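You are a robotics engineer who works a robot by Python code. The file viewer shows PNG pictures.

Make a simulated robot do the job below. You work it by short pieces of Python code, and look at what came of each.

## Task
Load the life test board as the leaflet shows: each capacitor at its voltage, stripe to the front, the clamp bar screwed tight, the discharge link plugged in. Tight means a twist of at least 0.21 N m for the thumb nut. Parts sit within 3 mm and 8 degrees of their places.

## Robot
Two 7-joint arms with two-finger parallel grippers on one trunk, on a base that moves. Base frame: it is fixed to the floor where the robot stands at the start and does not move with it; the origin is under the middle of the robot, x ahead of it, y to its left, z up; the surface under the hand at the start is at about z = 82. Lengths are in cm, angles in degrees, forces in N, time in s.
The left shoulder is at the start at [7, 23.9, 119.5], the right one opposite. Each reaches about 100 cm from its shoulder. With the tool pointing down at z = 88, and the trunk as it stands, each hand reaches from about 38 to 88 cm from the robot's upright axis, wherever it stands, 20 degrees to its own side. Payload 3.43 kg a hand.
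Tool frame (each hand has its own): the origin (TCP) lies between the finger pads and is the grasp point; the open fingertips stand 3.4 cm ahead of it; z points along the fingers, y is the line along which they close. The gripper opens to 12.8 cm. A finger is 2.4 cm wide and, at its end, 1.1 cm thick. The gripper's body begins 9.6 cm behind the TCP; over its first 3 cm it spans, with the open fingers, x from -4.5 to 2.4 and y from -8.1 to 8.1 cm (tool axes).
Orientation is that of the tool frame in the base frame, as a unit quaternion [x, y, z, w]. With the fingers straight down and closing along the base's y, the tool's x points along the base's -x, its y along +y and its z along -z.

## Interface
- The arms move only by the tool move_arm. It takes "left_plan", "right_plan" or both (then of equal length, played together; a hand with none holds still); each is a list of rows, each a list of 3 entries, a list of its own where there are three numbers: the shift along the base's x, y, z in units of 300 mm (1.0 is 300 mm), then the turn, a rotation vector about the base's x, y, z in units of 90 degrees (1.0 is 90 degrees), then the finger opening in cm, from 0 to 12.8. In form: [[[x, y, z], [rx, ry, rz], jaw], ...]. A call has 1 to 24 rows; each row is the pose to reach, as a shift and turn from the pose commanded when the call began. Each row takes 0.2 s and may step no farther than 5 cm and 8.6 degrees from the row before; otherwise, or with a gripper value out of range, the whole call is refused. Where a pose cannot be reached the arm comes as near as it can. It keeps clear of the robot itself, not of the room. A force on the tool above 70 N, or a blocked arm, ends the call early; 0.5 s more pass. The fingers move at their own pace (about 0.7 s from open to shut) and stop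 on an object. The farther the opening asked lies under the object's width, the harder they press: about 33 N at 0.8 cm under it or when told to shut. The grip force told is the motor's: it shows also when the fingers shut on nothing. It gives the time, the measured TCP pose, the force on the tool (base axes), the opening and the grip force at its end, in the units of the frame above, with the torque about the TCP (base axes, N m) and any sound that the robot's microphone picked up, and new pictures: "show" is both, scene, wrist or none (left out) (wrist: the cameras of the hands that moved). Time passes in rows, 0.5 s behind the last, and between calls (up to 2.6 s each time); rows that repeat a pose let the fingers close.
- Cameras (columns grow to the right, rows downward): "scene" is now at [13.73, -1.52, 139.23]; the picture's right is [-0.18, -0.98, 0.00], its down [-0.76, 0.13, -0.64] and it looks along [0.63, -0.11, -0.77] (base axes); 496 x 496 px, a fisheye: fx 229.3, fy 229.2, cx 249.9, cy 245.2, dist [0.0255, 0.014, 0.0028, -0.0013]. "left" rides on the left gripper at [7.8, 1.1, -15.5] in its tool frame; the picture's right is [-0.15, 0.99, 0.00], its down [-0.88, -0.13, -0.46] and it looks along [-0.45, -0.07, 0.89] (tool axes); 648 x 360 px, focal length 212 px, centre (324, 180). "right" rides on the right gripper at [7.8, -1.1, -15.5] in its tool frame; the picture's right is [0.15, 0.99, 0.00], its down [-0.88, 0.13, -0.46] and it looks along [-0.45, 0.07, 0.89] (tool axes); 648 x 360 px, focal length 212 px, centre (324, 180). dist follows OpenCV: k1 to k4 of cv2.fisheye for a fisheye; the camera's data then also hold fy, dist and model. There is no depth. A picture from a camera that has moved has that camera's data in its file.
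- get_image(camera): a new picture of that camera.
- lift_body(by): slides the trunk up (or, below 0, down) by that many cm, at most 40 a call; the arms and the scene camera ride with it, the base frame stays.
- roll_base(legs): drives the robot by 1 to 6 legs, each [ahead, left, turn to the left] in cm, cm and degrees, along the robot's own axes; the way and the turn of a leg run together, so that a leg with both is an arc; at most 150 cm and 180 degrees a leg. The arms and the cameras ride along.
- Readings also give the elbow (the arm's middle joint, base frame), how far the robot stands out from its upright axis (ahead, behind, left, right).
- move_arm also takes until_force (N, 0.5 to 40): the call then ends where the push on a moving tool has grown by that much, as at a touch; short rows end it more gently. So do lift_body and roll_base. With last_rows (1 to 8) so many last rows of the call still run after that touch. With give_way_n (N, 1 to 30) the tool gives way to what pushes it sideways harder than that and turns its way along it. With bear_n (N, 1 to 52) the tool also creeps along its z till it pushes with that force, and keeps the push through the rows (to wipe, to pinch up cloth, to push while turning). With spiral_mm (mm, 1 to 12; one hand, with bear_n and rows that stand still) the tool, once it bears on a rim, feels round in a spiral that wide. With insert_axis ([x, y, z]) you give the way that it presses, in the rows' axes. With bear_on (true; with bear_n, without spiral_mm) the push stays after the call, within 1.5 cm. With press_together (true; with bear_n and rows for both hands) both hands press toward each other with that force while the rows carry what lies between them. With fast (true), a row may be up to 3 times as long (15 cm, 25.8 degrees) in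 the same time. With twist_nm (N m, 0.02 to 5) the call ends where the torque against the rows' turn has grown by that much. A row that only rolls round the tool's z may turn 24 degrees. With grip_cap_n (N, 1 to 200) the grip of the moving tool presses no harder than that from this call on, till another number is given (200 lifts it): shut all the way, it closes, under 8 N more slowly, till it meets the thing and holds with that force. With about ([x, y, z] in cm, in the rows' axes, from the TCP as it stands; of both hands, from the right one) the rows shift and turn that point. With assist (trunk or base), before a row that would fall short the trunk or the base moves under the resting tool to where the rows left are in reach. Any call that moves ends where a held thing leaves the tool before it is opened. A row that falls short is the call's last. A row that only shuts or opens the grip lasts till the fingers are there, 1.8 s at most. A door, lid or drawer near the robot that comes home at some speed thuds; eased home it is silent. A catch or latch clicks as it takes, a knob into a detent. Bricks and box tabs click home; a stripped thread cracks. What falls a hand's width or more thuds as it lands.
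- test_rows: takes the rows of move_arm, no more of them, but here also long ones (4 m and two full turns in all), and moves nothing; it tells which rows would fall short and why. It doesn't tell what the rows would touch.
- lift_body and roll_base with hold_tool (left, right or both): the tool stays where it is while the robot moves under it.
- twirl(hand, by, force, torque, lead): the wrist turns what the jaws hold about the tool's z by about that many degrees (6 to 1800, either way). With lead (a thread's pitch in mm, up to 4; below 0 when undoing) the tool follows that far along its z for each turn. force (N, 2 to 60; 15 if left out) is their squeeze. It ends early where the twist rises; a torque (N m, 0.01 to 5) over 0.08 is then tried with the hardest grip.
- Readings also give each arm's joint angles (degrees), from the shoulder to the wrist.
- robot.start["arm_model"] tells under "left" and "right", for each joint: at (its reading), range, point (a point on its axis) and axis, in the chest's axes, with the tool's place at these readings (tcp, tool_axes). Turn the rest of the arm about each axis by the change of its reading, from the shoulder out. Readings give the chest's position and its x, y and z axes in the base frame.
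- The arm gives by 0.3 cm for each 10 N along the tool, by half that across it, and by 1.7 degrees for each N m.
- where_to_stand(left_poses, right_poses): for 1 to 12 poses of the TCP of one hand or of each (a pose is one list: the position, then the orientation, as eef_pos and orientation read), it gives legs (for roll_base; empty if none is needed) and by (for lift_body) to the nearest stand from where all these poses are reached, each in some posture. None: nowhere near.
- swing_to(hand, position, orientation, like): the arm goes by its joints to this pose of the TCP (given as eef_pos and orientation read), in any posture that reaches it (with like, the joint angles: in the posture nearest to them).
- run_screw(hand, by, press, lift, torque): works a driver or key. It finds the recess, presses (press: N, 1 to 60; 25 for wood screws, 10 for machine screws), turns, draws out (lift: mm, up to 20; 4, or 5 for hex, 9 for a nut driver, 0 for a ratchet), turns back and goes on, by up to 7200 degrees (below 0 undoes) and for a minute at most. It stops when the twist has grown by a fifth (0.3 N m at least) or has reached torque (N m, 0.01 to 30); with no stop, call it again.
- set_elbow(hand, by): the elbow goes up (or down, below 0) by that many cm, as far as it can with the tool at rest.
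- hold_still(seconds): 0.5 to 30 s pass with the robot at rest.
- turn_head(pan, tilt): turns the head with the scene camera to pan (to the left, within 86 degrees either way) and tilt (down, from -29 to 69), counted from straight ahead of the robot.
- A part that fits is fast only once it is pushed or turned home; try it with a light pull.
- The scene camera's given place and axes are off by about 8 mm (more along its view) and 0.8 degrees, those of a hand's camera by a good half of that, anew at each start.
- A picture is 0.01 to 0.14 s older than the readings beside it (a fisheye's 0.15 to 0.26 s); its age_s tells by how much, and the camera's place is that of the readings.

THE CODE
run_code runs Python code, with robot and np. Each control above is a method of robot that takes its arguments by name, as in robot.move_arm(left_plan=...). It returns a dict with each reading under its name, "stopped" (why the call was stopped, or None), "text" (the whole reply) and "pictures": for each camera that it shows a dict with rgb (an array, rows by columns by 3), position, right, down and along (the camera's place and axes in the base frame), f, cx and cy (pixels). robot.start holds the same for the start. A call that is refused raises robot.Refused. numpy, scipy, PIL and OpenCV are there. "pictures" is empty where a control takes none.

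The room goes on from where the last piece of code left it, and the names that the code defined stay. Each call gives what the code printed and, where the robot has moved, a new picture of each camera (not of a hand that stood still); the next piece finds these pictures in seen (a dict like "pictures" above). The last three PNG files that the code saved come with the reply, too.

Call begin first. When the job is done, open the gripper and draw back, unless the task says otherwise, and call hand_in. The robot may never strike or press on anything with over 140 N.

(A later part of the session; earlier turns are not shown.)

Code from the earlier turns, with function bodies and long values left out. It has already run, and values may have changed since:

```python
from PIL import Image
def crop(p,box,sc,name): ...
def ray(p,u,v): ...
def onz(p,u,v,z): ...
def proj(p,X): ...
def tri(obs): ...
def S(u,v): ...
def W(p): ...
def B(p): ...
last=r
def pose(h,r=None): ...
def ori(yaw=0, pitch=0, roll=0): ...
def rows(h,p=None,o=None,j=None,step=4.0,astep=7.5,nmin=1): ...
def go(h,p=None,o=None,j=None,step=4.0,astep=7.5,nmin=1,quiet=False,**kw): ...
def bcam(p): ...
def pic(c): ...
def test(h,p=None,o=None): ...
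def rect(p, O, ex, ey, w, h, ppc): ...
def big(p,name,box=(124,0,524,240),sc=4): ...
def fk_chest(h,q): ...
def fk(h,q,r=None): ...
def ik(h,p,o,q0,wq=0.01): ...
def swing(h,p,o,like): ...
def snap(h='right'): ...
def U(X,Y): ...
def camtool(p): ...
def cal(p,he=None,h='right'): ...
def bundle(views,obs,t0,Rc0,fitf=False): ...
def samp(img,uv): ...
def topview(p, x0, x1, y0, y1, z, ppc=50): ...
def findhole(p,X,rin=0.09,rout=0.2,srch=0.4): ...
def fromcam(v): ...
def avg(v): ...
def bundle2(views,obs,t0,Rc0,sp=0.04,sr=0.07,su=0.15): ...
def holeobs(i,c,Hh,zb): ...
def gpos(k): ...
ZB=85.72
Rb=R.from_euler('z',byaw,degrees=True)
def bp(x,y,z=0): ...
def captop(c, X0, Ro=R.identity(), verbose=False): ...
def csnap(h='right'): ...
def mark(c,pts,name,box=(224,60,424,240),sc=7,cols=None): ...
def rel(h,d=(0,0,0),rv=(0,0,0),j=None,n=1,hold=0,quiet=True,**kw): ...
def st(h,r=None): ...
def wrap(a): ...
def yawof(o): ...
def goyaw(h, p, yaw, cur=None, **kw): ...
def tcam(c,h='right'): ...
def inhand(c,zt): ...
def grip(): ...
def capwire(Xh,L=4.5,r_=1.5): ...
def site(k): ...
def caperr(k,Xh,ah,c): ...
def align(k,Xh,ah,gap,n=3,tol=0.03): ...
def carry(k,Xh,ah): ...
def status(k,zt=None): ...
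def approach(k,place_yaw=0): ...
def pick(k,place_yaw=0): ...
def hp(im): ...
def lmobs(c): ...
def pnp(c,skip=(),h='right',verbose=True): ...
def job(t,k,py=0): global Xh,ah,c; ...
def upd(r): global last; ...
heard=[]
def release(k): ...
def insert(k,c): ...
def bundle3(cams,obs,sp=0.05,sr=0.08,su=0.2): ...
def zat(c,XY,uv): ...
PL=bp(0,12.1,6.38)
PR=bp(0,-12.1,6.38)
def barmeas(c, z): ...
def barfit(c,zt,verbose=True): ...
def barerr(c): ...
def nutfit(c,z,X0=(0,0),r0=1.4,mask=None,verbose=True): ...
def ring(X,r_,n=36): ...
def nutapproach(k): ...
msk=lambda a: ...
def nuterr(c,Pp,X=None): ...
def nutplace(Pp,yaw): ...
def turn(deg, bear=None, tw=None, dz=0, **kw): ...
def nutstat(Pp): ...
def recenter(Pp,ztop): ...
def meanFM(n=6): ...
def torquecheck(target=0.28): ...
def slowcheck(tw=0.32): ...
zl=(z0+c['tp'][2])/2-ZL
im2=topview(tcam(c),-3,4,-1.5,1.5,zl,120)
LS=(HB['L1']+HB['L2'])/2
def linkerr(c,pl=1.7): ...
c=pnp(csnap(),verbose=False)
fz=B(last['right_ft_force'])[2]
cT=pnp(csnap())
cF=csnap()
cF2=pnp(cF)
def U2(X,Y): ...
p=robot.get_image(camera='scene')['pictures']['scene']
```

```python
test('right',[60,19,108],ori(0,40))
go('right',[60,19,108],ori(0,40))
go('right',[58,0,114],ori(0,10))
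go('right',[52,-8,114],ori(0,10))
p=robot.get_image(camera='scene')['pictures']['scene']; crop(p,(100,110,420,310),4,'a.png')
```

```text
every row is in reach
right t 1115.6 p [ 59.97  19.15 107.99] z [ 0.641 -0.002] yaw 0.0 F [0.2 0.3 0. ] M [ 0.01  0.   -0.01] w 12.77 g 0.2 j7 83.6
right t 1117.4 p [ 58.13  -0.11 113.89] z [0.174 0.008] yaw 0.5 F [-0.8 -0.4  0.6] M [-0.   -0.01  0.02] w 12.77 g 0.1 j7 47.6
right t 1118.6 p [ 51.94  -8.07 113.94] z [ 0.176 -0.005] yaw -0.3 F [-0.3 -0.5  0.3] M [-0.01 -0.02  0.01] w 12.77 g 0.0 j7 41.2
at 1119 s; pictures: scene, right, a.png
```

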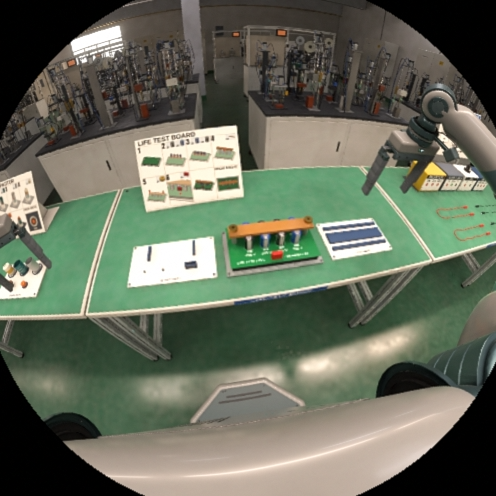

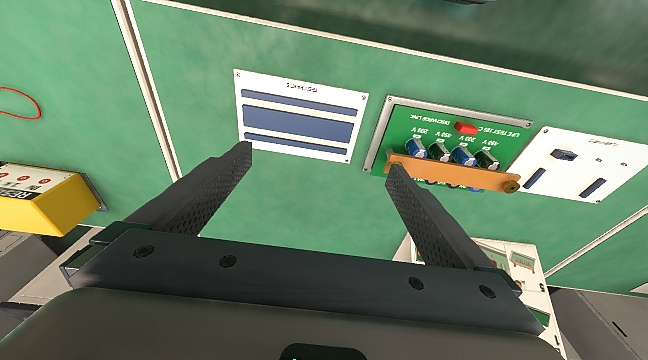

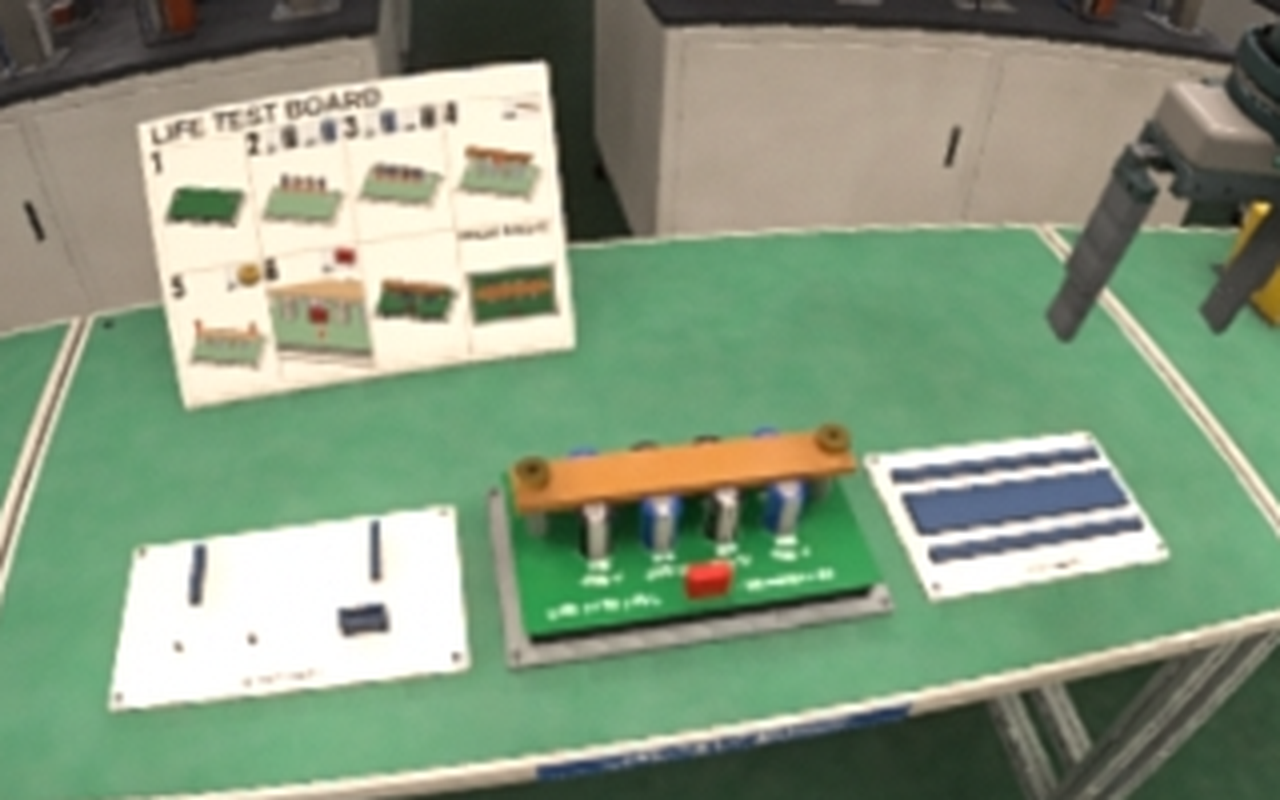

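Request:
hand_in()

```text
Handed in.
```

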